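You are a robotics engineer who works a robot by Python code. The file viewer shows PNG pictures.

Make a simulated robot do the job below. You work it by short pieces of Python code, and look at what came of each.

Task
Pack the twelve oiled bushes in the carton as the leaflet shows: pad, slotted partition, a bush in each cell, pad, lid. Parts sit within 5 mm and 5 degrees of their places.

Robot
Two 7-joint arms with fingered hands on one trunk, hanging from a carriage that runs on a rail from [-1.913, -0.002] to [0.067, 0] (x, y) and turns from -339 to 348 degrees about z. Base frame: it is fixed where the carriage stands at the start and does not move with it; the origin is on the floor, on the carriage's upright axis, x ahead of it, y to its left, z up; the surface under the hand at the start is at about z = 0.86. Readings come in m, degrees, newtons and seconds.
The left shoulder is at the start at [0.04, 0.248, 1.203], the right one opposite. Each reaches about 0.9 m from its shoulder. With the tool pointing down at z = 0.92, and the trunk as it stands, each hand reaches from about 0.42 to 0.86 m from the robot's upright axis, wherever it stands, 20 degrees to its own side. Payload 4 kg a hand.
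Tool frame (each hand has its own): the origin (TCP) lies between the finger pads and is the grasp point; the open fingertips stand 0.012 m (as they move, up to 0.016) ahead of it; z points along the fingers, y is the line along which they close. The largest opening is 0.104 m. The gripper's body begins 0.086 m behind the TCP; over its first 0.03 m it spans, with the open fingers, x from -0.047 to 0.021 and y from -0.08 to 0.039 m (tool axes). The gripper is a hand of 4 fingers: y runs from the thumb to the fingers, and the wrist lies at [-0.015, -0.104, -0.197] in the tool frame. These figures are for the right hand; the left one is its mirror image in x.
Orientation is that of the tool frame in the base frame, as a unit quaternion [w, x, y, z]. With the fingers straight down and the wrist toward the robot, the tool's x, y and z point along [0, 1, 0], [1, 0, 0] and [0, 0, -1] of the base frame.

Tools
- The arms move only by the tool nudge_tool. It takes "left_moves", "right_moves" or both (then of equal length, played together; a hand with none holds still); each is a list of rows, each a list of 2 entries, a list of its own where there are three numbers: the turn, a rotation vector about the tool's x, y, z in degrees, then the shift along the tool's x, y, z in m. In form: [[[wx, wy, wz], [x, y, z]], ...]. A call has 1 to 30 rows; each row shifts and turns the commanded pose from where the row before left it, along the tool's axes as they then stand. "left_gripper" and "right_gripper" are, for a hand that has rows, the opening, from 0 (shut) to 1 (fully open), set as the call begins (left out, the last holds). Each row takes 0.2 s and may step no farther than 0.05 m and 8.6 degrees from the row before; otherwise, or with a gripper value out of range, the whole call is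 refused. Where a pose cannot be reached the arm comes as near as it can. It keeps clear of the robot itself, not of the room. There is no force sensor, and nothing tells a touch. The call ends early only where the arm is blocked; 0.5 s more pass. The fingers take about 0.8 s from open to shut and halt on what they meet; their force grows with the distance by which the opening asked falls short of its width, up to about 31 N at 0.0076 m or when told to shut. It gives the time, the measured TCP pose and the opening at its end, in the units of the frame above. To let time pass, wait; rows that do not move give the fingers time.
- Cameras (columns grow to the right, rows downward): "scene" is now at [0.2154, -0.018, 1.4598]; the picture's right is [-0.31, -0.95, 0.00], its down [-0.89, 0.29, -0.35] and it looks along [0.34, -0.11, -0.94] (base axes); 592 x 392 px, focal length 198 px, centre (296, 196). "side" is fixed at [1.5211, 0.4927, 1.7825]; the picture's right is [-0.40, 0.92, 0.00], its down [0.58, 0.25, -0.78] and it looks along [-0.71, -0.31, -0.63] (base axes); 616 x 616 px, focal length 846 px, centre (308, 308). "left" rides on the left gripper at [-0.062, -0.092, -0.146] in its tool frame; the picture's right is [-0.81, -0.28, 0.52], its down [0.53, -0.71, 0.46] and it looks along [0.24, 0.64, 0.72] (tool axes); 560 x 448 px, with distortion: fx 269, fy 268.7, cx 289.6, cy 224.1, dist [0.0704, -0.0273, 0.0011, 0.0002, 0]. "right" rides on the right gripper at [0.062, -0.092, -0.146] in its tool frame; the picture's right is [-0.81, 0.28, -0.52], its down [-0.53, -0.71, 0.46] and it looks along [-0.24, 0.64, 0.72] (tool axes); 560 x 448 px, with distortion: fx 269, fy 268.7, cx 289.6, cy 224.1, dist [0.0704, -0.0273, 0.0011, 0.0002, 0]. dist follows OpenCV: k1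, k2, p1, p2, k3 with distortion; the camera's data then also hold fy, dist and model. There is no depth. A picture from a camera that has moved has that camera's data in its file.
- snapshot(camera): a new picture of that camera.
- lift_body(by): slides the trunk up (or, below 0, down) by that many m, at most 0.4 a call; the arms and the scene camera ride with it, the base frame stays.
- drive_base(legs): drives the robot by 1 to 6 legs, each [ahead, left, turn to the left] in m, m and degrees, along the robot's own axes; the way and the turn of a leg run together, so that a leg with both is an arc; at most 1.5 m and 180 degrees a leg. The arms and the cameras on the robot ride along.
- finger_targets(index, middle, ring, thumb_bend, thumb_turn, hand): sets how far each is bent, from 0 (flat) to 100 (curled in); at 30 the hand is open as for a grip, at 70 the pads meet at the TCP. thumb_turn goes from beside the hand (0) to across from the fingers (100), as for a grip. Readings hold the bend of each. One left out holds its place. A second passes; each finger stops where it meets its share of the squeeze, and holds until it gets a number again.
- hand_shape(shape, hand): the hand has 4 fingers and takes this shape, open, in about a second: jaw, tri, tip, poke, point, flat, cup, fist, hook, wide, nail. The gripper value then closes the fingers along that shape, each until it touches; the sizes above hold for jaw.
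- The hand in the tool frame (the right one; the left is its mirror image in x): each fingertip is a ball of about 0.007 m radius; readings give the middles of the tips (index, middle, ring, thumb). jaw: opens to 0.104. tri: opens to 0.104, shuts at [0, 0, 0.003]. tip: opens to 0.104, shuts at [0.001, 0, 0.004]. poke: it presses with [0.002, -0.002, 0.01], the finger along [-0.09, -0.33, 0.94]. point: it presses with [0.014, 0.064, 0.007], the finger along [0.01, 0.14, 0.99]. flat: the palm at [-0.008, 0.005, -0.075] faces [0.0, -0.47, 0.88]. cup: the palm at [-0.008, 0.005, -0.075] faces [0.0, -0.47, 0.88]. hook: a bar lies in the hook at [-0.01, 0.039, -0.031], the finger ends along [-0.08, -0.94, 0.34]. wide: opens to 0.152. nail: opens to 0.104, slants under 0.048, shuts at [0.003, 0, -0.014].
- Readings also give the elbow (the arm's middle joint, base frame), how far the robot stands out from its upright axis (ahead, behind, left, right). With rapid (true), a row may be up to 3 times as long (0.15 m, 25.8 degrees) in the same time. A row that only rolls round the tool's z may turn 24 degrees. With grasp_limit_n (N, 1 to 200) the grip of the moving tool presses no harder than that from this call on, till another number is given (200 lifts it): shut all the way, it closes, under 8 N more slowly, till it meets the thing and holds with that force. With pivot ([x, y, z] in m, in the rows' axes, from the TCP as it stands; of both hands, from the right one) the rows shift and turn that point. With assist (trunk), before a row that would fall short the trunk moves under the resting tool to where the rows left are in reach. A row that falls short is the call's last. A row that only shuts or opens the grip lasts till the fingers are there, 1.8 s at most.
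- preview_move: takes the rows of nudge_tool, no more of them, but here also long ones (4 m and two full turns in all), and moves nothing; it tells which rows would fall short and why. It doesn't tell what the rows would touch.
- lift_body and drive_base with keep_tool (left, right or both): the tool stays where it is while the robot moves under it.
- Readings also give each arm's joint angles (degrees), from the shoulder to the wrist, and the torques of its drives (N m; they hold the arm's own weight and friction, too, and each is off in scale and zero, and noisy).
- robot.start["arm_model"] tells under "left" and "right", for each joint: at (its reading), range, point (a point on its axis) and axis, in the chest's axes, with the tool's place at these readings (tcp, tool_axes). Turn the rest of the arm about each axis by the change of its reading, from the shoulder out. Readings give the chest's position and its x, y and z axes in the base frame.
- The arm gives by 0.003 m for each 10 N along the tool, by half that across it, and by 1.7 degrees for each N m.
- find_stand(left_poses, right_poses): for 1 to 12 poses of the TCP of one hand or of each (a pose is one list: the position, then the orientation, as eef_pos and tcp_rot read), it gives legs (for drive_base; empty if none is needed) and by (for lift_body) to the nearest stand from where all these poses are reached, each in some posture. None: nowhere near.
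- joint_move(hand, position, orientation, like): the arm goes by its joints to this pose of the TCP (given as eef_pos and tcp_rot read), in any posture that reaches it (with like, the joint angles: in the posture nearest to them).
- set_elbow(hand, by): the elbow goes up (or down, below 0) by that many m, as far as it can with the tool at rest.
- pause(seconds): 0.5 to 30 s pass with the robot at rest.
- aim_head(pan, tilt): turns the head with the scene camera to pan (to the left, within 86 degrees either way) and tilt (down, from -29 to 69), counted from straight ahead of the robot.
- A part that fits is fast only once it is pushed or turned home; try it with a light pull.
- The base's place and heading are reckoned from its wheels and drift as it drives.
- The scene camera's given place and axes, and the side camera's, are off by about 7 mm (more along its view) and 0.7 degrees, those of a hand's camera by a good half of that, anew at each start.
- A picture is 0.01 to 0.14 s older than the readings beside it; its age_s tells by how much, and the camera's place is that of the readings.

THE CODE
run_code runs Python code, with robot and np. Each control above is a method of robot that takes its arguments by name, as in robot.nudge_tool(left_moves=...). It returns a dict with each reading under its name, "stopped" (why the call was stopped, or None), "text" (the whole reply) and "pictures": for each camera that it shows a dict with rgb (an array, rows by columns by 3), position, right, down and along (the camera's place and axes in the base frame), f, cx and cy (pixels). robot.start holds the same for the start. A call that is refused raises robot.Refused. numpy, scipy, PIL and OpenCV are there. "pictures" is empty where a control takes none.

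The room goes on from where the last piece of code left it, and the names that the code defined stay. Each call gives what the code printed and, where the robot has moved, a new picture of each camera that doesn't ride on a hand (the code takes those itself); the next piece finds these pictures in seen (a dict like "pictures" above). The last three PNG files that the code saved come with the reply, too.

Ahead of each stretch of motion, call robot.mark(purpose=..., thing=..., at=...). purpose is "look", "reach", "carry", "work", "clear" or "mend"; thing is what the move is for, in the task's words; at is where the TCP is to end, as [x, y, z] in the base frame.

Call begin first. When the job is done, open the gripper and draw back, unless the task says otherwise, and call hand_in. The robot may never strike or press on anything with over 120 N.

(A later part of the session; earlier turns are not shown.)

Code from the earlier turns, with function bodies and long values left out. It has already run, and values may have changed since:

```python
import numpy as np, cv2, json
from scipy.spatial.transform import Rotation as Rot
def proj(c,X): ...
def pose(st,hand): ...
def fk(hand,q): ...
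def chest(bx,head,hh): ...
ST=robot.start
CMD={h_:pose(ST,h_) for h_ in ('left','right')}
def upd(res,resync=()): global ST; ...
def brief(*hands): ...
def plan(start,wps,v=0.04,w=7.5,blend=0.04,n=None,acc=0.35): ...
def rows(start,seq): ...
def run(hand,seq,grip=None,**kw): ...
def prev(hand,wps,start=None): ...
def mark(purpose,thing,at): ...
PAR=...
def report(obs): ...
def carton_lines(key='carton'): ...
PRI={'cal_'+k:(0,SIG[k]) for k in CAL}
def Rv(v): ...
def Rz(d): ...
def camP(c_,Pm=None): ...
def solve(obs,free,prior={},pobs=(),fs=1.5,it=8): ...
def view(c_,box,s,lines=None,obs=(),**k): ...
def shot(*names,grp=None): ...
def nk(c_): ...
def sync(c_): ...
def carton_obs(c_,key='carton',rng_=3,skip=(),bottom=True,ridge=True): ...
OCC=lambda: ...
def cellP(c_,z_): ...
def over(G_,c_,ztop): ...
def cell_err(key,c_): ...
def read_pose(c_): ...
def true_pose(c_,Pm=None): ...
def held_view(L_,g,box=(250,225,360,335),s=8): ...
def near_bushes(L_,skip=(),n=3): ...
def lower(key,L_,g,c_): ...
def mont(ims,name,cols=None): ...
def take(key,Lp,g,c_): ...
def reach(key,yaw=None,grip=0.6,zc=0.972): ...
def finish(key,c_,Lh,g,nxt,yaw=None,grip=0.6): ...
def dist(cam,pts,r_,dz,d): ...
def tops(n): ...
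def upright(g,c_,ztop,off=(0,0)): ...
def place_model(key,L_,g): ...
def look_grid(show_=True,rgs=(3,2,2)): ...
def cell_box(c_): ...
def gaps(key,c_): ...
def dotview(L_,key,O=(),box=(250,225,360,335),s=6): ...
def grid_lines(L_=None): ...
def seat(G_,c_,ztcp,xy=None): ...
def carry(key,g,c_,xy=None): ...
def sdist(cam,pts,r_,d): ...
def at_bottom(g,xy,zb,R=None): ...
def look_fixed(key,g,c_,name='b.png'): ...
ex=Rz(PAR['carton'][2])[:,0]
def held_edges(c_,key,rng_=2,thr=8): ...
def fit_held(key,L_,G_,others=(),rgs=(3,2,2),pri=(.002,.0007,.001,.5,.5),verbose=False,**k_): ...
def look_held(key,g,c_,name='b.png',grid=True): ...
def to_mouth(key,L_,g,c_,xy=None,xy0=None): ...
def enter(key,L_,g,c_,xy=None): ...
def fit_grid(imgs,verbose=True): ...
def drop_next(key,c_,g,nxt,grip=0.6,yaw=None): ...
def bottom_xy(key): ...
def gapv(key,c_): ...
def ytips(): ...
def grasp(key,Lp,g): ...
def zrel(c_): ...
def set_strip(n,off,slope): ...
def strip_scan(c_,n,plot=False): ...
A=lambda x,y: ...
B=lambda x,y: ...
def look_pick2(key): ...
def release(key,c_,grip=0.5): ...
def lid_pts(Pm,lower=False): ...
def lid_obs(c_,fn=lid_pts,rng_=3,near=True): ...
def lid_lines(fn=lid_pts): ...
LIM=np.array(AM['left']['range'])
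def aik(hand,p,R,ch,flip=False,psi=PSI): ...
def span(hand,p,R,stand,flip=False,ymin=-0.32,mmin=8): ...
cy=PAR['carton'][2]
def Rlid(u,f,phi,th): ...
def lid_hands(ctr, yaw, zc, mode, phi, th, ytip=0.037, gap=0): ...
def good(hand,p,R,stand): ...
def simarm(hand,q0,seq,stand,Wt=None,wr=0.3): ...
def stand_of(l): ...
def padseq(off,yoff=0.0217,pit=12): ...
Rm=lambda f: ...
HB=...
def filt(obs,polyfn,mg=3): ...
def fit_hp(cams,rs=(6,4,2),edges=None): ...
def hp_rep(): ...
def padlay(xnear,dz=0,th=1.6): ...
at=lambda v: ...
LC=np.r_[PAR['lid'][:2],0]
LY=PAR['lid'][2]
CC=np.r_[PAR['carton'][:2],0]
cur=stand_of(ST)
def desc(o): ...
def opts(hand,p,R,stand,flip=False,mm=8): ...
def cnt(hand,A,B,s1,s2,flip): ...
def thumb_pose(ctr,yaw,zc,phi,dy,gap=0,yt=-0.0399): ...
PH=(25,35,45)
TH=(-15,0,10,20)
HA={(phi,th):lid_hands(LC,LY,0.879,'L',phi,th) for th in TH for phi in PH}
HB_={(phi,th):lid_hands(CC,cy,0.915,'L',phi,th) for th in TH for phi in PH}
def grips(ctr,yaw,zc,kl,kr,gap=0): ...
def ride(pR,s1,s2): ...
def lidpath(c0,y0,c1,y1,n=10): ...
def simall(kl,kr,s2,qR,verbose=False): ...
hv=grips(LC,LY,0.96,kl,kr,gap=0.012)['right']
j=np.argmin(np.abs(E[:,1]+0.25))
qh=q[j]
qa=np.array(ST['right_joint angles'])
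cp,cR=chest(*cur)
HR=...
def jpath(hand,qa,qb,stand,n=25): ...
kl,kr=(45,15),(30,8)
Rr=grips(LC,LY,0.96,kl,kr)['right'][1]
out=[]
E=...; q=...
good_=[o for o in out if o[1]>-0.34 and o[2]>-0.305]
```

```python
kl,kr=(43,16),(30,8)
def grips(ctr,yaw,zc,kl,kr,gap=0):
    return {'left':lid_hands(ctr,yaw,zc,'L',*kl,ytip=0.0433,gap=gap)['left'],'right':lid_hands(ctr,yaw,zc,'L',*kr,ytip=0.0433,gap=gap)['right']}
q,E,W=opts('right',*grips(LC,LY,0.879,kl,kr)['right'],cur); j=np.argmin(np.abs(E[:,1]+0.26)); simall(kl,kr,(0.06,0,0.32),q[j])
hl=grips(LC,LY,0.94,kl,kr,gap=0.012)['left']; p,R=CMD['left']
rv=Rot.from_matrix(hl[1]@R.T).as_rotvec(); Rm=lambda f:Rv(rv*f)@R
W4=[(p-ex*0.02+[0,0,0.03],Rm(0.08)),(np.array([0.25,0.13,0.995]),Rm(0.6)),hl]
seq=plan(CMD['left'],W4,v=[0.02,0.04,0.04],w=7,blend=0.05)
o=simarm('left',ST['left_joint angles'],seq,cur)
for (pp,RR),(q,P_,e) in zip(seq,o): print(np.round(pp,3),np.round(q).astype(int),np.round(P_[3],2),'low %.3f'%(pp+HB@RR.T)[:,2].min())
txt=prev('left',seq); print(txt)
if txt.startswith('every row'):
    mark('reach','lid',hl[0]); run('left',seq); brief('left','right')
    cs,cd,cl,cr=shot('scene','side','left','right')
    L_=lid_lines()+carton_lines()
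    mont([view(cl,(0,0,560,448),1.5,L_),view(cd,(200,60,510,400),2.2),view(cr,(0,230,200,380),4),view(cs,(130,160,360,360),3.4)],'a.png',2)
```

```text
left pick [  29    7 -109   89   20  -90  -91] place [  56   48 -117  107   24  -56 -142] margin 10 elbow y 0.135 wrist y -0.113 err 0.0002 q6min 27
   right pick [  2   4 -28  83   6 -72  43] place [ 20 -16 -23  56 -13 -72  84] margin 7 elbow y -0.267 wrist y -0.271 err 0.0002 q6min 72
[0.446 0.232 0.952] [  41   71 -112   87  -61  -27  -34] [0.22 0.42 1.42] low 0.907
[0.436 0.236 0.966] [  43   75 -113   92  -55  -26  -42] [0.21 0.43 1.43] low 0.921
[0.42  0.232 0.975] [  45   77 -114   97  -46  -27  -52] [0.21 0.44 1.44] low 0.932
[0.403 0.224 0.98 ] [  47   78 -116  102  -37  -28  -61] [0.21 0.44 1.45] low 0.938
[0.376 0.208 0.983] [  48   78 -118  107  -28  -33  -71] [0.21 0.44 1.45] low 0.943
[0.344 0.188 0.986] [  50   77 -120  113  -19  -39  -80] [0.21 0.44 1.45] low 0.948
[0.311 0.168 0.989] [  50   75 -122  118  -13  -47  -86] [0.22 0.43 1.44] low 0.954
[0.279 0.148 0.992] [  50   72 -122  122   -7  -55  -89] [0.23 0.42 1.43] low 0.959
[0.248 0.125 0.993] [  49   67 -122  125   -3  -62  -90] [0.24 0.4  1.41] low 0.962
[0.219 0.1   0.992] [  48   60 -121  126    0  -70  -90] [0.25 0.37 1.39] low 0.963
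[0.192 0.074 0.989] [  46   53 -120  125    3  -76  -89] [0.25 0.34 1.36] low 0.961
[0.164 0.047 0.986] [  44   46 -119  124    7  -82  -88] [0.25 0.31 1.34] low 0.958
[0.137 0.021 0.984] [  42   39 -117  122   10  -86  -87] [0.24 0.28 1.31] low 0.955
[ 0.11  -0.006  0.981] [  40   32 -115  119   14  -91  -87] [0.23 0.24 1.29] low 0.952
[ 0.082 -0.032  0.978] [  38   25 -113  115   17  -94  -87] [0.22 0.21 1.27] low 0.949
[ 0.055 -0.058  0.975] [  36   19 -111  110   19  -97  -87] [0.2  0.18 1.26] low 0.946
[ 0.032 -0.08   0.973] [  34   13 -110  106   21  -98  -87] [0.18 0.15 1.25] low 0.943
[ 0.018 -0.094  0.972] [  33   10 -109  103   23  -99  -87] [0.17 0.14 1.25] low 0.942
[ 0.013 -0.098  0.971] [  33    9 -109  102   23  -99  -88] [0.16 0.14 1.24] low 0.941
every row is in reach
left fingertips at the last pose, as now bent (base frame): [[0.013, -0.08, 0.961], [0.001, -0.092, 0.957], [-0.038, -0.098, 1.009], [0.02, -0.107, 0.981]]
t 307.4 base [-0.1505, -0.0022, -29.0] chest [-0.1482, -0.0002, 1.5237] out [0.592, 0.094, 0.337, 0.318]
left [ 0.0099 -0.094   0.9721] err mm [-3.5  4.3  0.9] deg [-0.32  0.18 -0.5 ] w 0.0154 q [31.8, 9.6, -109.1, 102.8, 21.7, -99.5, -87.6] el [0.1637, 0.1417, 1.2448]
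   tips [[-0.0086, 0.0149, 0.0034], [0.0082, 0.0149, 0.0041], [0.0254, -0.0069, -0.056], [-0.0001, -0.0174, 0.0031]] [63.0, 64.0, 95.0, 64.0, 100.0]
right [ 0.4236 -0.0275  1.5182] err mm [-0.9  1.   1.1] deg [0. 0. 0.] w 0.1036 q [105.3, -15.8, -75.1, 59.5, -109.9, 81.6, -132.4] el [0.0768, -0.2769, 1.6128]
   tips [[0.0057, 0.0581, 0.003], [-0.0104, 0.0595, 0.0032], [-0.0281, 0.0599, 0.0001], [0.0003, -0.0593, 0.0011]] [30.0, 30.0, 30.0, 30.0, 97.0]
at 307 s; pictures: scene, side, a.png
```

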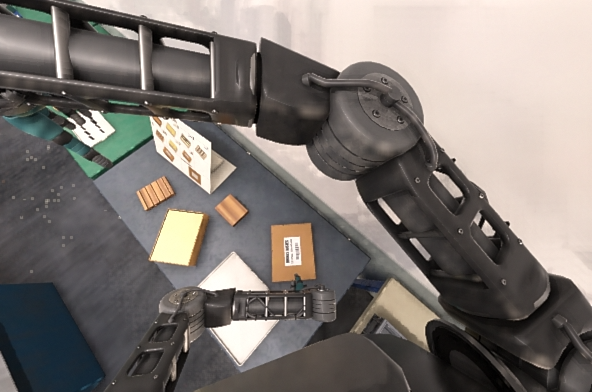

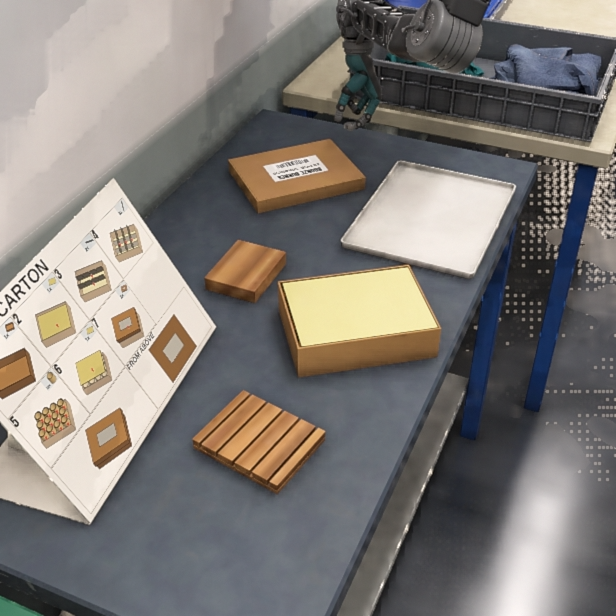

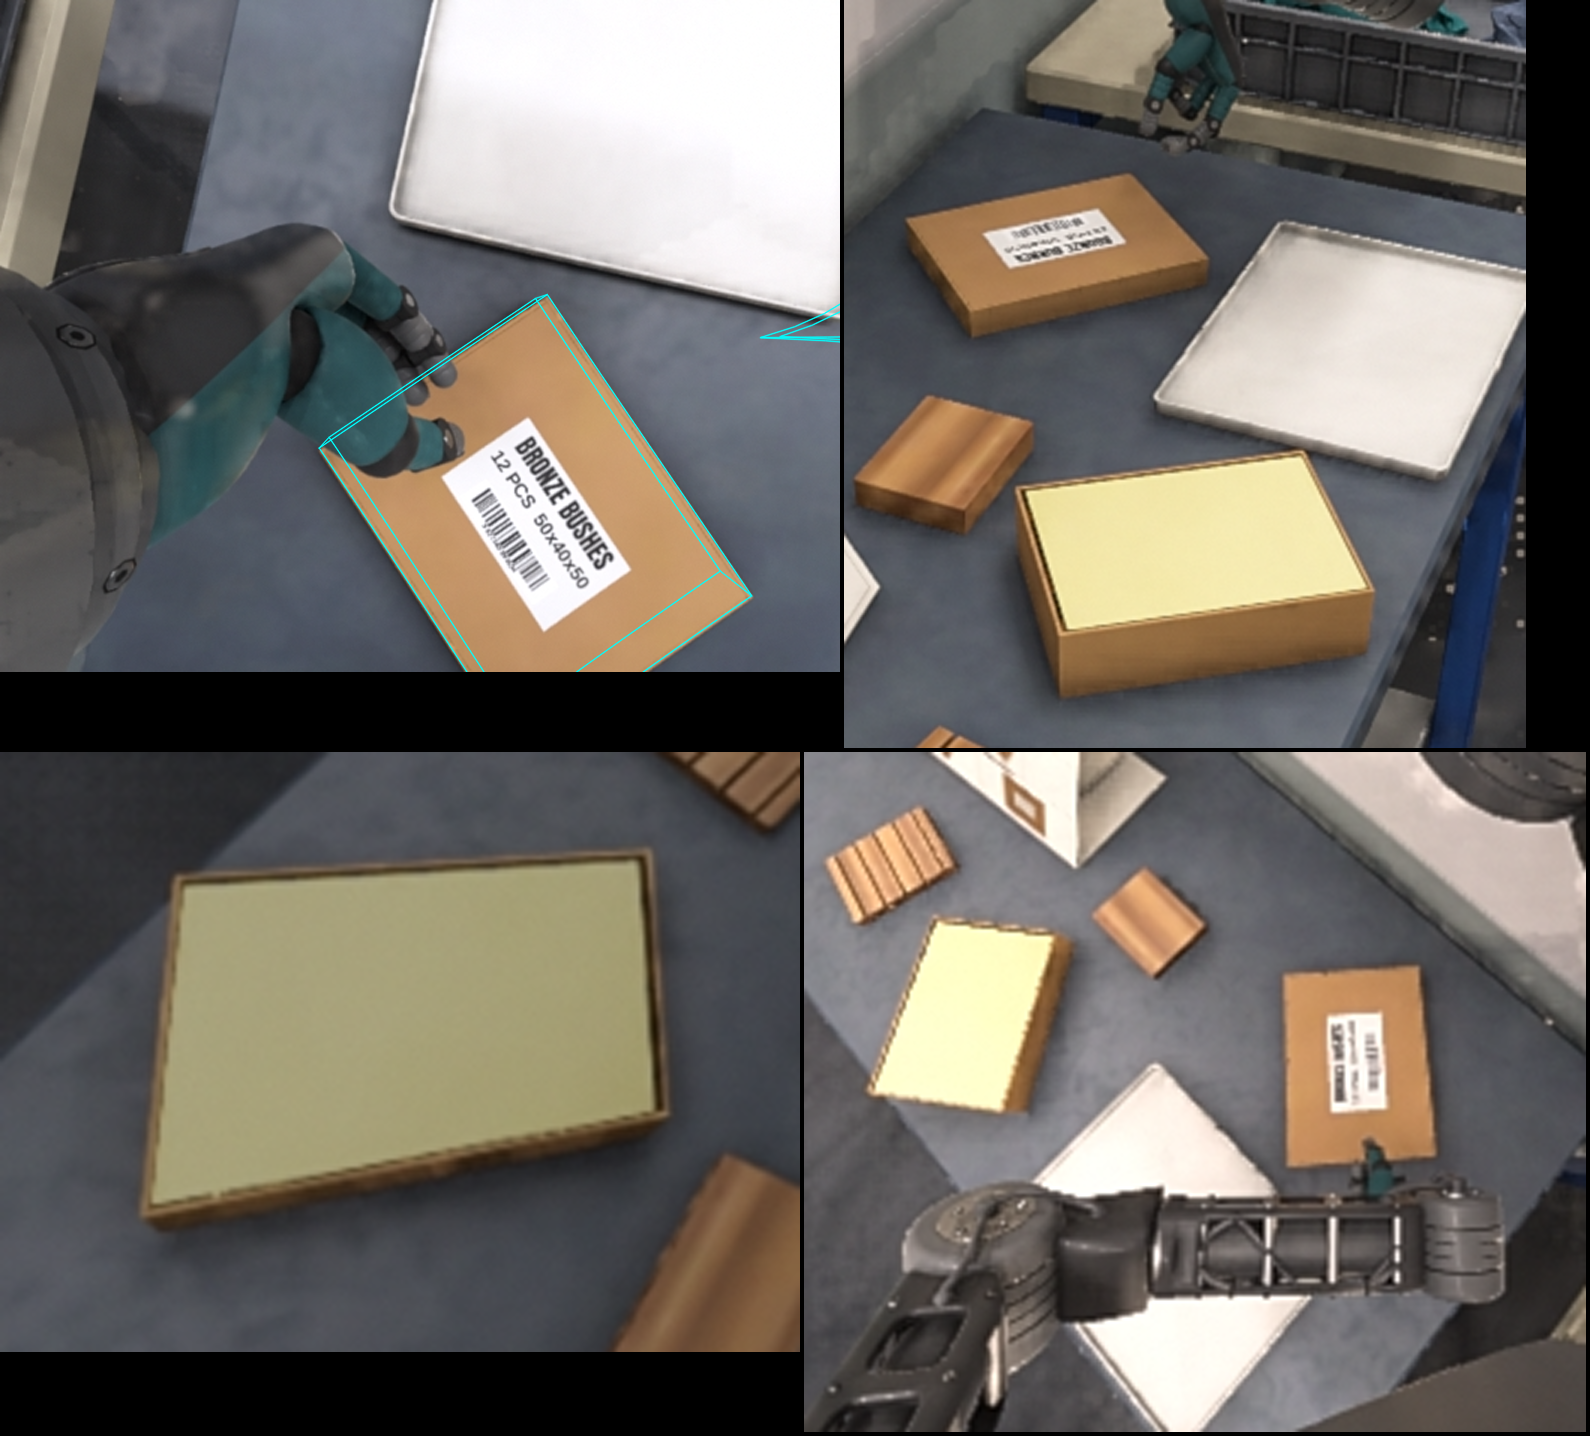

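```python
print({k:PRI.get(k) for k in ('lid','ldim','carton','cdim')})
c_old=PAR['carton'].copy(); l_old=PAR['lid'].copy(); d_old=PAR['ldim'].copy()
pr=dict(PRI); pr['lid']=(l_old,np.array([.001,.001,.3,.0005])); pr['ldim']=(d_old,np.array([.001,.001,.001])); pr['carton']=(c_old,np.array([.001,.001,.3]))
for r_ in (4,2):
    ob=lid_obs(cl,rng_=r_)+lid_obs(cd,rng_=min(r_,3))+lid_obs(cs,rng_=2)+[o_ for c_ in (cd,cr,cs) for o_ in carton_obs(c_,rng_=2) if 'ridge' not in o_['tag'] and 'inner' not in o_['tag']]
    sd=solve(ob,[nk(cl),nk(cr),nk(cs),'lid','ldim','carton'],pr)
print(PAR['lid'],PAR['ldim'],PAR['carton'],c_old); report(ob)
tp=true_pose(cl); print(tp[0],CMD['left'][0],pose(ST,'left')[0],np.degrees(Rot.from_matrix(tp[1]@CMD['left'][1].T).as_rotvec()))
mont([view(cl,(190,180,520,448),2.6,lid_lines(),ob),view(cd,(215,125,380,225),5,lid_lines(),ob)],'a.png',2)
tgtR=np.array([0.2,-0.125,1.03]); Rr=grips(LC,LY,0.96,kl,kr)['right'][1]
q,E,W=opts('right',tgtR,Rr,cur); qa=np.array(ST['right_joint angles'])
for q_,E_ in zip(q,E): print(np.round(q_),np.round(E_,2),np.round(jpath('right',qa,q_,cur)[:4],3))
```

```text
{'lid': None, 'ldim': None, 'carton': None, 'cdim': (array([0.228, 0.173, 0.06 , 0.003]), array([0.005, 0.005, 0.005, 0.001]))}
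[  0.0998  -0.1687 -43.3611   0.89  ] [0.2401 0.1837 0.0279] [  0.512    0.1305 -54.2823] [  0.5126   0.1305 -54.2432]
le307 lid top0 40 med -0.00 mad 0.04
le307 lid bot1 12 med 0.27 mad 0.28
le307 lid top2 23 med 0.01 mad 0.02
le307 lid top3 15 med 0.02 mad 0.06
si307 lid bot0 22 med -0.05 mad 0.03
si307 lid ntop0 22 med -0.06 mad 0.03
si307 lid top1 10 med -0.02 mad 0.02
si307 lid top2 20 med -0.14 mad 0.05
si307 lid bot3 10 med 0.01 mad 0.05
si307 lid ntop3 10 med -0.14 mad 0.02
sc307 lid top0 11 med -0.06 mad 0.10
sc307 lid top1 6 med -0.12 mad 0.03
sc307 lid top2 11 med -0.17 mad 0.06
sc307 lid top3 7 med -0.13 mad 0.07
si307 carton bot0 28 med -0.16 mad 0.04
si307 carton top1 14 med 0.02 mad 0.04
si307 carton top2 26 med -0.18 mad 0.03
si307 carton bot3 14 med -0.01 mad 0.05
ri307 carton top0 23 med 0.03 mad 0.08
ri307 carton top1 17 med -0.08 mad 0.05
ri307 carton bot2 25 med 0.13 mad 0.07
ri307 carton top3 13 med -0.11 mad 0.06
sc307 carton top0 11 med -0.14 mad 0.03
sc307 carton top1 8 med -0.47 mad 0.05
sc307 carton bot2 10 med 0.10 mad 0.05
sc307 carton top3 7 med -0.44 mad 0.08
[ 0.0108 -0.095   0.9734] [ 0.0134 -0.0983  0.9712] [ 0.0099 -0.094   0.9721] [-0.3719  0.1483 -0.2697]
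[ 14.   6. -51.  96.  12. -90.  67.] [-0.15 -0.3   1.21] [ 0.183 -0.24  -0.327 -0.166]
[ 11.   3. -47.  96.   8. -91.  63.] [-0.16 -0.27  1.21] [ 0.184 -0.243 -0.317 -0.166]
[  8.  -0. -43.  96.   4. -92.  58.] [-0.17 -0.25  1.21] [ 0.185 -0.246 -0.308 -0.165]
[  5.  -4. -39.  96.  -1. -92.  54.] [-0.17 -0.23  1.2 ] [ 0.185 -0.248 -0.301 -0.165]
[  2.  -7. -35.  96.  -5. -91.  50.] [-0.17 -0.2   1.2 ] [ 0.185 -0.249 -0.294 -0.164]
[ -1. -11. -32.  96.  -9. -91.  45.] [-0.18 -0.18  1.21] [ 0.185 -0.25  -0.288 -0.164]
at 307 s; pictures: a.png
```

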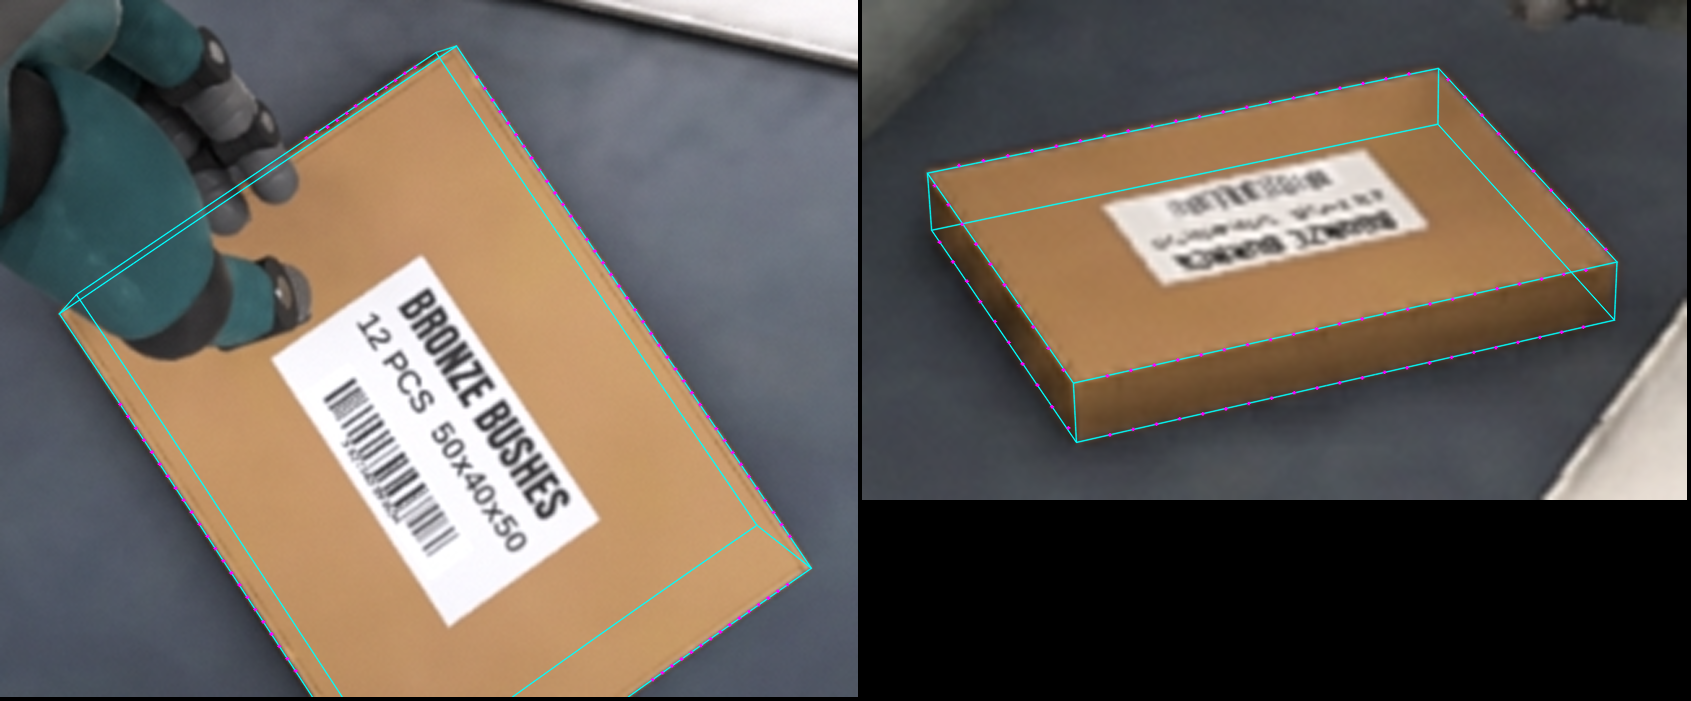

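```python
PAR['carton']=(PAR['carton']+c_old)/2; cy=PAR['carton'][2]
sync(cl); LC=np.r_[PAR['lid'][:2],0]; LY=PAR['lid'][2]
Rr=grips(LC,LY,0.96,kl,kr)['right'][1]; qq=Rot.from_matrix(Rr).as_quat(); qq=[float(qq[3])]+[float(x) for x in qq[:3]]
mark('reach','lid',tgtR)
try:
    res=robot.joint_move(hand='right',position=[float(x) for x in tgtR],orientation=qq,like=[5.,-4.,-39.,96.,-1.,-92.,54.])
    upd(res,['right']); brief('left','right')
except robot.Refused as e: print('refused',e)
cs,cd,cl,cr=shot('scene','side','left','right')
L_=lid_lines()
mont([view(cl,(0,0,560,448),1.5,L_),view(cr,(0,0,560,448),1.5,L_)],'a.png',2)
```

```text
t 312.2 base [-0.1505, -0.0022, -29.0] chest [-0.1482, -0.0002, 1.5236] out [0.448, 0.094, 0.337, 0.337]
left [ 0.0103 -0.0939  0.9716] err mm [-0.5  1.1 -1.8] deg [ 0.06  0.03 -0.23] w 0.0154 q [31.8, 9.6, -109.1, 102.8, 21.7, -99.4, -87.6] el [0.1607, 0.1409, 1.2424]
   tips [[-0.0086, 0.0149, 0.0034], [0.0082, 0.0149, 0.0041], [0.0254, -0.0069, -0.056], [-0.0001, -0.0174, 0.0031]] [63.0, 64.0, 95.0, 64.0, 100.0]
right [ 0.2    -0.1258  1.0296] err mm [0. 0. 0.] deg [0. 0. 0.] w 0.1038 q [16.7, 7.8, -53.4, 96.3, 14.4, -89.7, 69.5] el [-0.1463, -0.3054, 1.2155]
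   tips [[0.0057, 0.0581, 0.003], [-0.0104, 0.0595, 0.0032], [-0.028, 0.0599, 0.0002], [0.0003, -0.0593, 0.0011]] [30.0, 30.0, 30.0, 30.0, 97.0]
at 312 s; pictures: scene, side, a.png
```

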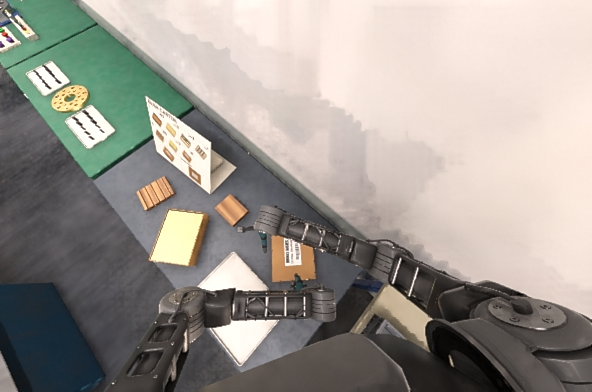

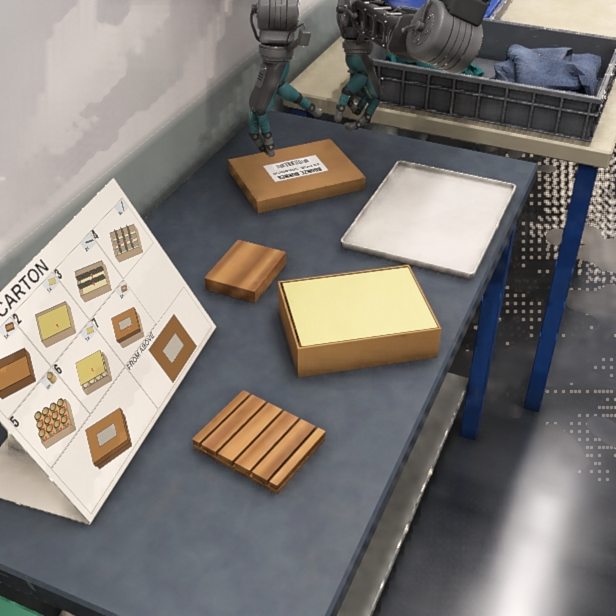

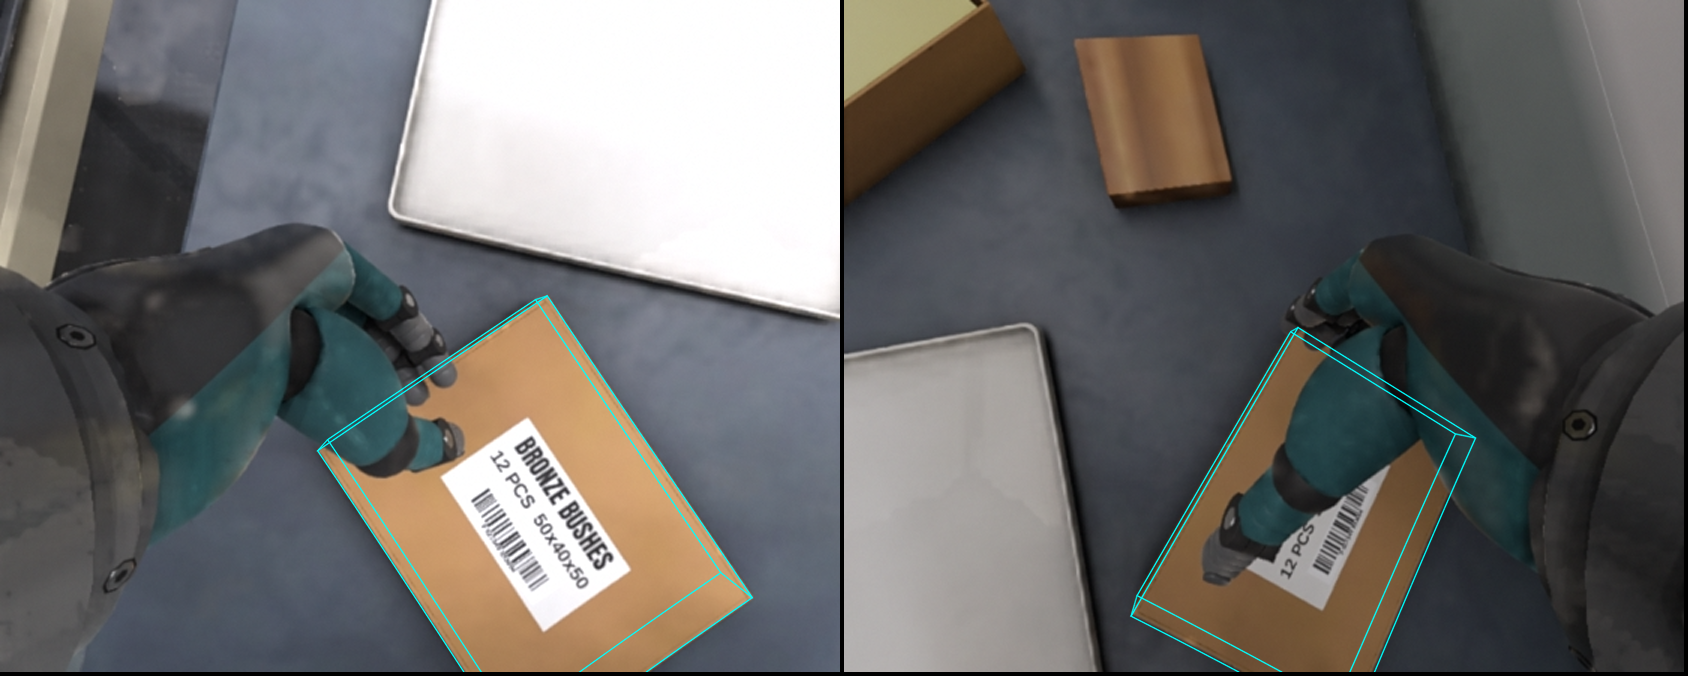

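```python
cur=stand_of(ST)
G0=grips(LC,LY,0.879,kl,kr); Gh=grips(LC,LY,0.90,kl,kr,gap=0.012); Gu=grips(LC,LY,0.97,kl,kr)
q,E,W=opts('right',*CMD['right'],cur)
for q_,E_ in [(np.array(ST['right_joint angles']),np.array(ST['right_elbow']))]+list(zip(q,E)):
    o=simarm('right',q_,plan(CMD['right'],[Gh['right'],G0['right'],Gu['right']],blend=0.002),cur)
    ys=[x[1][3,1] for x in o]
    s=''
    for t in np.linspace(0,1,5):
        st=(cur[0]+0.21*t,cur[1]*(1-t),cur[2]); cp,cR=chest(*st); s+=' %.3f'%(cp+cR@fk('right',o[-1][0])[2][3])[1]
    print(np.round(q_),np.round(E_,3),'min elbow y %.3f'%min(ys),np.round(o[-1][0]),'drive',s)
# wall: table/wall junction from side + scene
Lw=[(np.array([-0.2,y,z]),np.array([1.0,y,z])) for y,z in ((-0.40,0.8625),)]
mont([view(cd,(0,0,400,300),2,Lw),view(cs,(120,60,450,330),2.4,Lw),view(cr,(300,0,560,260),2.5,Lw)],'a.png',2)
```

```text
[ 17.   8. -53.  96.  14. -90.  70.] [-0.146 -0.305  1.216] min elbow y -0.368 [ 13.  22. -47.  99.  22. -82.  62.] drive  -0.368 -0.372 -0.370 -0.362 -0.348
[ 14.   6. -51.  96.  12. -90.  67.] [-0.153 -0.295  1.213] min elbow y -0.355 [ 11.  20. -44.  99.  20. -83.  59.] drive  -0.355 -0.359 -0.357 -0.350 -0.338
[ 11.   3. -47.  96.   8. -91.  63.] [-0.16  -0.273  1.208] min elbow y -0.331 [  8.  16. -39.  99.  16. -84.  55.] drive  -0.331 -0.336 -0.336 -0.330 -0.319
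[  8.  -0. -43.  96.   3. -91.  58.] [-0.166 -0.25   1.205] min elbow y -0.306 [  5.  12. -34.  99.  12. -86.  50.] drive  -0.306 -0.312 -0.313 -0.309 -0.299
[  5.  -4. -39.  96.  -1. -91.  54.] [-0.171 -0.226  1.204] min elbow y -0.281 [  2.   8. -30.  99.   9. -86.  46.] drive  -0.281 -0.287 -0.289 -0.286 -0.278
[  2.  -7. -35.  96.  -5. -91.  50.] [-0.175 -0.202  1.205] min elbow y -0.256 [ -0.   4. -26.  99.   5. -87.  41.] drive  -0.256 -0.262 -0.264 -0.262 -0.255
[ -1. -11. -32.  96.  -9. -91.  45.] [-0.177 -0.178  1.208] min elbow y -0.234 [ -2.  -1. -22.  99.   1. -87.  37.] drive  -0.230 -0.236 -0.239 -0.237 -0.232
at 312 s; pictures: a.png
```

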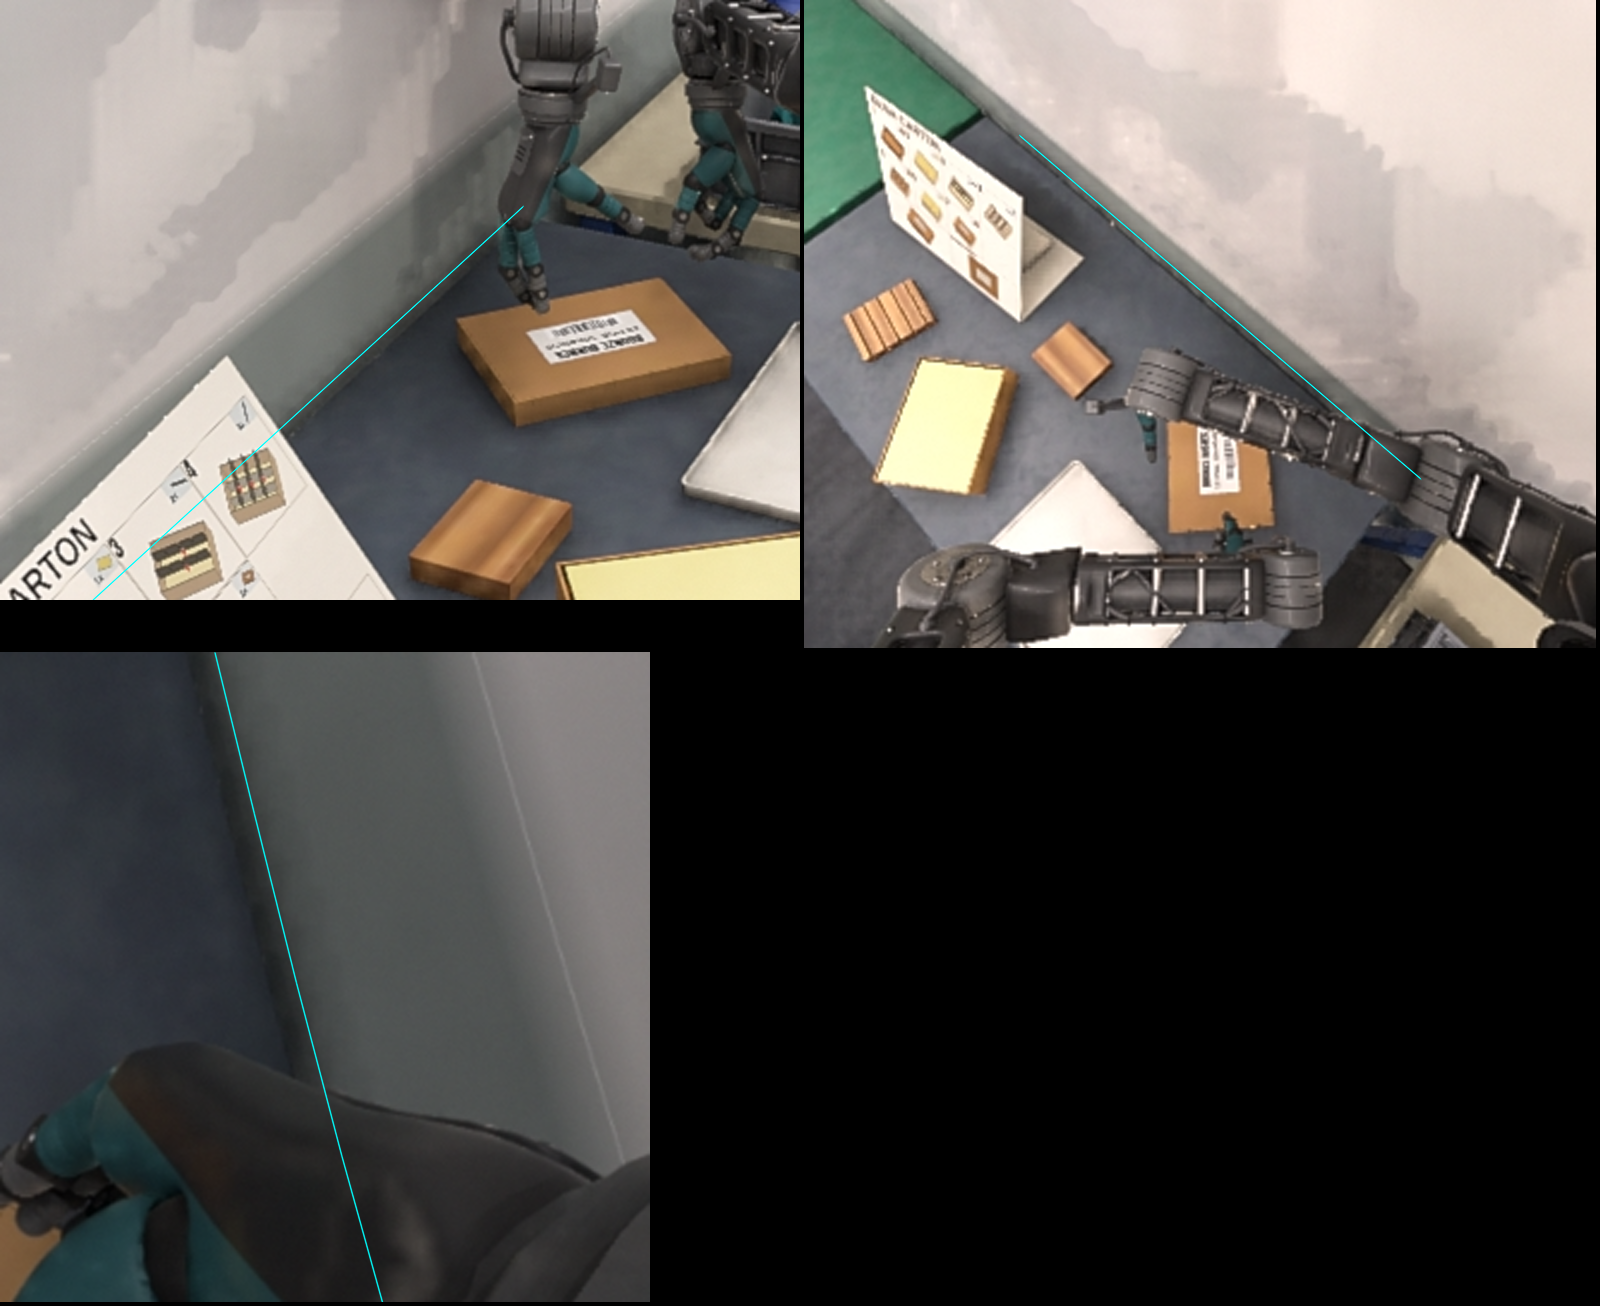

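```python
mark('reach','lid',CMD['right'][0])
res=robot.set_elbow(hand='right',by=-0.02); upd(res); brief('right'); print(res['text'][:200])
o=simarm('right',ST['right_joint angles'],plan(CMD['right'],[Gh['right'],G0['right'],Gu['right']],blend=0.002),cur)
print(min(x[1][3,1] for x in o),np.round(o[-1][0]))
```

```text
t 313.1 base [-0.1505, -0.0022, -29.0] chest [-0.1482, -0.0002, 1.5231] out [0.448, 0.094, 0.337, 0.322]
right [ 0.1998 -0.1256  1.0297] err mm [-0.2  0.2  0.1] deg [-0.05  0.1   0.03] w 0.1038 q [12.5, 4.4, -48.6, 96.4, 9.6, -90.8, 64.5] el [-0.1568, -0.2828, 1.2103]
   tips [[0.0057, 0.0581, 0.003], [-0.0104, 0.0595, 0.0032], [-0.028, 0.0599, 0.0002], [0.0003, -0.0593, 0.0011]] [30.0, 30.0, 30.0, 30.0, 97.0]
time: 313.1
left_eef_pos: [0.0102, -0.0941, 0.9717]
left_tcp_rot: [0.26, -0.317, 0.867, -0.285]
left_gripper_width: 0.0154
left_shape: tri
left_bend: [63.0, 64.0, 95.0, 64.0, 100.0]
left_fingertips: [
-0.34177597075925065 [  9.  18. -41.  99.  18. -84.  57.]
at 313 s; pictures: scene, side
```

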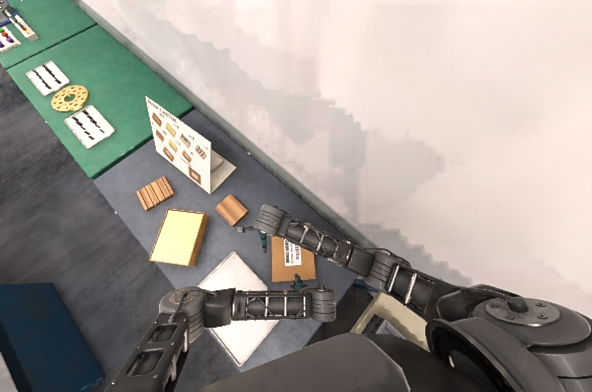

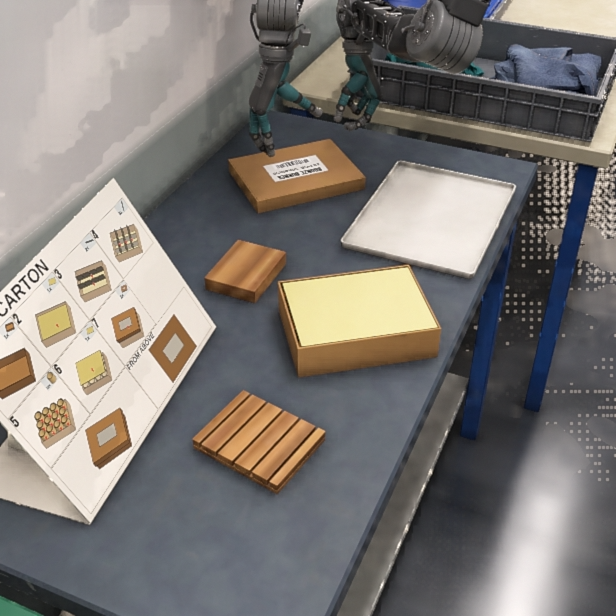

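```python
print(robot.start['stands out'],robot.start['right_elbow'])
cs,cd,cl,cr=shot('scene','side','left','right')
best=[]
def linescore(c_,y,z,xs):
    cam=camP(c_); X=np.c_[xs,np.full(len(xs),y),np.full(len(xs),z)]; g=c_['rgb'].astype(np.float32).mean(2)
    f=lambda dz:cv2.remap(g,*[a.astype(np.float32)[None] for a in proj(cam,X+[0,0,dz]).T],cv2.INTER_LINEAR)[0]
    return np.median(f(0.006)-f(-0.006))
Y=np.arange(-0.46,-0.37,0.002); Z=np.arange(0.9,1.1,0.002)
S1=np.array([[linescore(cd,y,z,np.linspace(0.15,0.55,20)) for z in Z] for y in Y]); S2=np.array([[linescore(cs,y,z,np.linspace(0.25,0.9,20)) for z in Z] for y in Y])
for i in range(0,len(Y),4): print(round(Y[i],3),round(Z[S1[i].argmax()],3),round(Z[S2[i].argmax()],3),round(S1[i].max()),round(S2[i].max()))
Gj=grips(LC,LY,0.925,kl,kr,gap=0.012)
q,E,W=opts('right',*Gj['right'],cur,mm=2); print(W)
for q_,E_ in zip(q,E):
    o=simarm('right',q_,plan(Gj['right'],[G0['right'],Gu['right']],blend=0.002),cur)
    print(np.round(q_),np.round(E_,3),'min elbow y %.3f'%min(x[1][3,1] for x in o),np.round(jpath('right',np.array(ST['right_joint angles']),q_,cur)[:4],3))
```

```text
[0.712, 0.094, 0.642, 0.395] [0.3479, -0.3187, 1.2757]
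-0.46 0.944 1.006 27 2
-0.452 0.95 1.012 28 2
-0.444 0.956 0.9 28 4
-0.436 0.964 0.9 29 20
-0.428 0.97 0.914 28 26
-0.42 0.978 0.934 28 25
-0.412 0.986 0.958 28 25
-0.404 0.992 0.982 29 27
-0.396 1.0 1.002 28 27
-0.388 1.006 1.026 29 29
-0.38 1.012 1.05 28 29
-0.372 1.02 1.074 31 30
[ 0.1472 -0.2813  1.1686]
[  5.   9. -33.  90.  11. -78.  47.] [-0.204 -0.295  1.205] min elbow y -0.297 [ 0.006 -0.341 -0.295 -0.28 ]
[  3.   6. -28.  90.   8. -79.  43.] [-0.204 -0.273  1.201] min elbow y -0.272 [ 0.009 -0.341 -0.282 -0.28 ]
[  1.   2. -24.  90.   4. -80.  39.] [-0.203 -0.25   1.199] min elbow y -0.250 [ 0.013 -0.341 -0.282 -0.28 ]
[ -1.  -2. -20.  90.   0. -80.  35.] [-0.2   -0.228  1.2  ] min elbow y -0.228 [ 0.018 -0.341 -0.282 -0.28 ]
[ -2.  -6. -16.  90.  -3. -80.  31.] [-0.196 -0.206  1.201] min elbow y -0.206 [ 0.025 -0.341 -0.282 -0.28 ]
[ -3. -11. -12.  90.  -7. -79.  26.] [-0.19  -0.184  1.205] min elbow y -0.184 [ 0.033 -0.341 -0.282 -0.28 ]
[ -4. -15.  -8.  90. -11. -79.  22.] [-0.183 -0.163  1.21 ] min elbow y -0.165 [ 0.042 -0.341 -0.282 -0.28 ]
[ -4. -19.  -4.  90. -14. -78.  18.] [-0.174 -0.144  1.217] min elbow y -0.147 [ 0.052 -0.341 -0.282 -0.28 ]
at 313 s; pictures: none, as the robot has not moved
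```

```python
Gj=grips(LC,LY,0.94,kl,kr,gap=0.010)
q,E,W=opts('right',*Gj['right'],cur,mm=2); j=np.argmin(np.abs(E[:,1]+0.195)); print(q[j],E[j])
def quat(R): q_=Rot.from_matrix(R).as_quat(); return [float(q_[3])]+[float(x) for x in q_[:3]]
mark('reach','lid',Gj['right'][0])
try:
    res=robot.joint_move(hand='right',position=[float(x) for x in Gj['right'][0]],orientation=quat(Gj['right'][1]),like=[float(x) for x in q[j]])
    upd(res,['right']); brief('left','right')
except robot.Refused as e: print('refused',e)
cs,cd,cl,cr=shot('scene','side','left','right')
L_=lid_lines()
mont([view(cl,(0,0,560,448),1.5,L_),view(cr,(0,0,560,448),1.5,L_)],'a.png',2)
```

```text
[ -2.513   -6.2657 -16.6273  92.7573  -3.4131 -82.0335  30.8758] [-0.1988 -0.2054  1.2011]
t 314.8 base [-0.1505, -0.0022, -29.0] chest [-0.1482, -0.0001, 1.5235] out [0.48, 0.094, 0.337, 0.356]
left [ 0.0102 -0.0939  0.9716] err mm [-0.6  1.1 -1.8] deg [ 0.03  0.06 -0.13] w 0.0154 q [31.8, 9.6, -109.1, 102.8, 21.7, -99.4, -87.6] el [0.1625, 0.1411, 1.2425]
   tips [[-0.0086, 0.0149, 0.0034], [0.0082, 0.0149, 0.0041], [0.0254, -0.0069, -0.056], [-0.0001, -0.0174, 0.0031]] [63.0, 64.0, 95.0, 64.0, 100.0]
right [ 0.1705 -0.2412  0.9665] err mm [0. 0. 0.] deg [0. 0. 0.] w 0.1038 q [4.6, 9.2, -32.2, 92.7, 10.8, -81.0, 47.0] el [-0.2089, -0.2933, 1.2031]
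   tips [[0.0057, 0.0581, 0.003], [-0.0104, 0.0595, 0.0032], [-0.028, 0.0599, 0.0002], [0.0003, -0.0593, 0.0011]] [30.0, 30.0, 30.0, 30.0, 97.0]
at 315 s; pictures: scene, side, a.png
```

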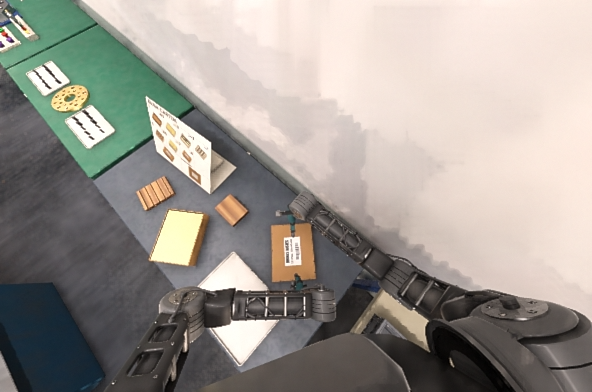

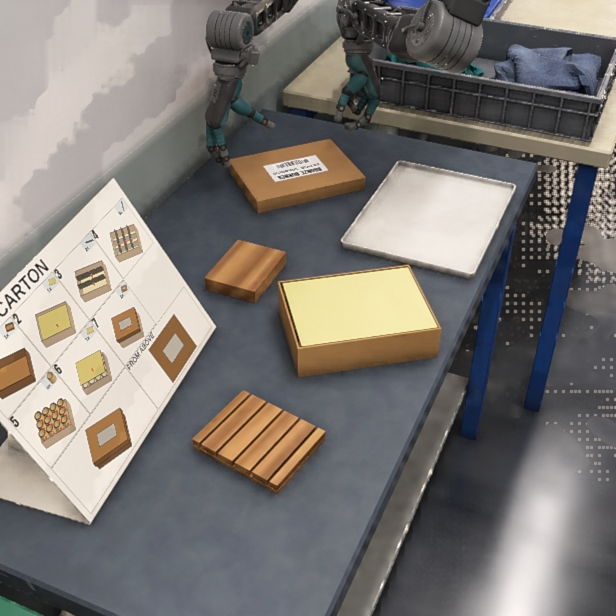

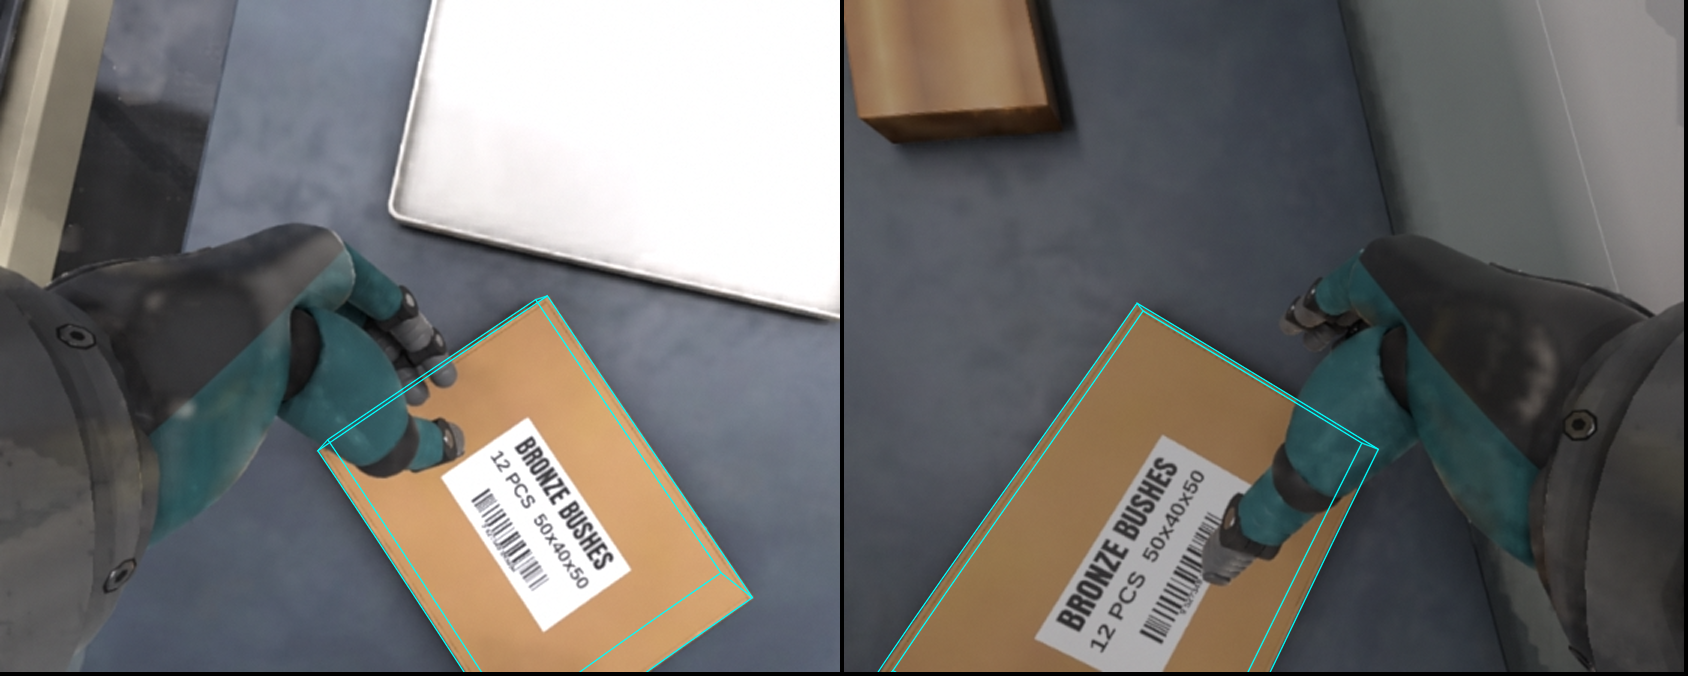

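```python
pr['lid']=(PAR['lid'].copy(),np.array([.0005,.0005,.1,.0003])); pr.update({k:v for k,v in PRI.items()})
for r_ in (4,2):
    ob=lid_obs(cl,rng_=r_)+lid_obs(cr,rng_=r_)+lid_obs(cd,rng_=2)
    sd=solve(ob,[nk(cl),nk(cr),'lid'],pr)
print(PAR['lid']); report(ob)
for c_ in (cl,cr):
    tp=true_pose(c_); h_=c_['name']; print(h_,tp[0],CMD[h_][0],np.degrees(Rot.from_matrix(tp[1]@CMD[h_][1].T).as_rotvec()),sd[nk(c_)][:3])
    if np.linalg.norm(tp[0]-CMD[h_][0])<0.005: sync(c_)
LC=np.r_[PAR['lid'][:2],0]; LY=PAR['lid'][2]
def run2(seqL,seqR,gl=None,gr=None,**kw):
    assert len(seqL)==len(seqR)<=30
    a=dict(left_moves=rows(CMD['left'],seqL),right_moves=rows(CMD['right'],seqR))
    if gl is not None: a['left_gripper']=float(gl)
    if gr is not None: a['right_gripper']=float(gr)
    res=robot.nudge_tool(**a,**kw); CMD['left']=seqL[-1]; CMD['right']=seqR[-1]; return upd(res)
def prev2(seqL,seqR): return robot.preview_move(left_moves=rows(CMD['left'],seqL),right_moves=rows(CMD['right'],seqR))['text']
Gm=grips(LC,LY,0.905,kl,kr,gap=0.009); Gn=grips(LC,LY,0.881,kl,kr,gap=0.005)
sL=plan(CMD['left'],[Gm['left'],Gn['left']],v=0.012,blend=0.01,n=8); sR=plan(CMD['right'],[Gm['right'],Gn['right']],v=0.012,blend=0.01,n=8)
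print(prev2(sL,sR))
mark('reach','lid',Gn['right'][0]); run2(sL,sR,0.7,0.7); brief('left','right')
cs,cd,cl,cr=shot('scene','side','left','right')
L_=lid_lines()
mont([view(cl,(0,0,560,448),1.5,L_),view(cr,(0,0,560,448),1.5,L_),view(cd,(190,80,400,225),4)],'a.png',2)
```

```text
[  0.0998  -0.1688 -43.321    0.8899]
le315 lid top0 40 med -0.04 mad 0.03
le315 lid bot1 12 med 0.17 mad 0.29
le315 lid top2 24 med 0.01 mad 0.02
le315 lid top3 15 med 0.04 mad 0.03
ri315 lid top0 38 med 0.14 mad 0.08
ri315 lid top2 12 med 0.21 mad 0.03
ri315 lid top3 21 med 0.02 mad 0.06
si315 lid bot0 22 med 0.01 mad 0.03
si315 lid ntop0 22 med 0.01 mad 0.02
si315 lid top1 10 med -0.07 mad 0.03
si315 lid top2 20 med -0.17 mad 0.04
si315 lid bot3 10 med 0.07 mad 0.03
si315 lid ntop3 8 med -0.07 mad 0.03
left [ 0.0111 -0.0949  0.9729] [ 0.0108 -0.095   0.9734] [-0.0405  0.0156 -0.0246] [0.0004 0.0005 0.0004]
right [ 0.1701 -0.2404  0.9673] [ 0.1705 -0.2412  0.9665] [-0.1216  0.042  -0.097 ] [0.0004 0.0004 0.0004]
every row is in reach
left fingertips at the last pose, as now bent (base frame): [[0.021, -0.089, 0.901], [0.01, -0.101, 0.896], [-0.031, -0.108, 0.948], [0.027, -0.116, 0.92]]
right fingertips at the last pose, as now bent (base frame): [[0.211, -0.264, 0.873], [0.2, -0.276, 0.869], [0.191, -0.291, 0.87], [0.128, -0.205, 0.931]]
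t 317.0 base [-0.1505, -0.0022, -29.0] chest [-0.1482, -0.0002, 1.5237] out [0.472, 0.094, 0.324, 0.374]
left [ 0.0187 -0.1047  0.9114] err mm [ 0.  -0.2 -0.8] deg [0.31 0.13 0.15] w 0.0751 q [29.6, 6.5, -109.9, 89.4, 20.9, -90.5, -89.9] el [0.1447, 0.131, 1.2338]
   tips [[-0.0092, 0.0429, 0.0042], [0.008, 0.0436, 0.0042], [0.0254, -0.0069, -0.056], [0.0001, -0.0439, 0.0032]] [42.0, 42.0, 95.0, 41.0, 99.0]
right [ 0.1691 -0.2376  0.9043] err mm [ 1.4 -0.  -1.6] deg [ 0.18 -0.08 -0.1 ] w 0.0755 q [8.1, 11.8, -39.3, 81.5, 14.2, -70.0, 51.0] el [-0.2005, -0.3095, 1.2101]
   tips [[0.0068, 0.0426, 0.0035], [-0.0111, 0.0432, 0.0036], [-0.0268, 0.0435, -0.0001], [-0.0002, -0.0443, 0.0028]] [42.0, 42.0, 42.0, 41.0, 99.0]
at 317 s; pictures: scene, side, a.png
```

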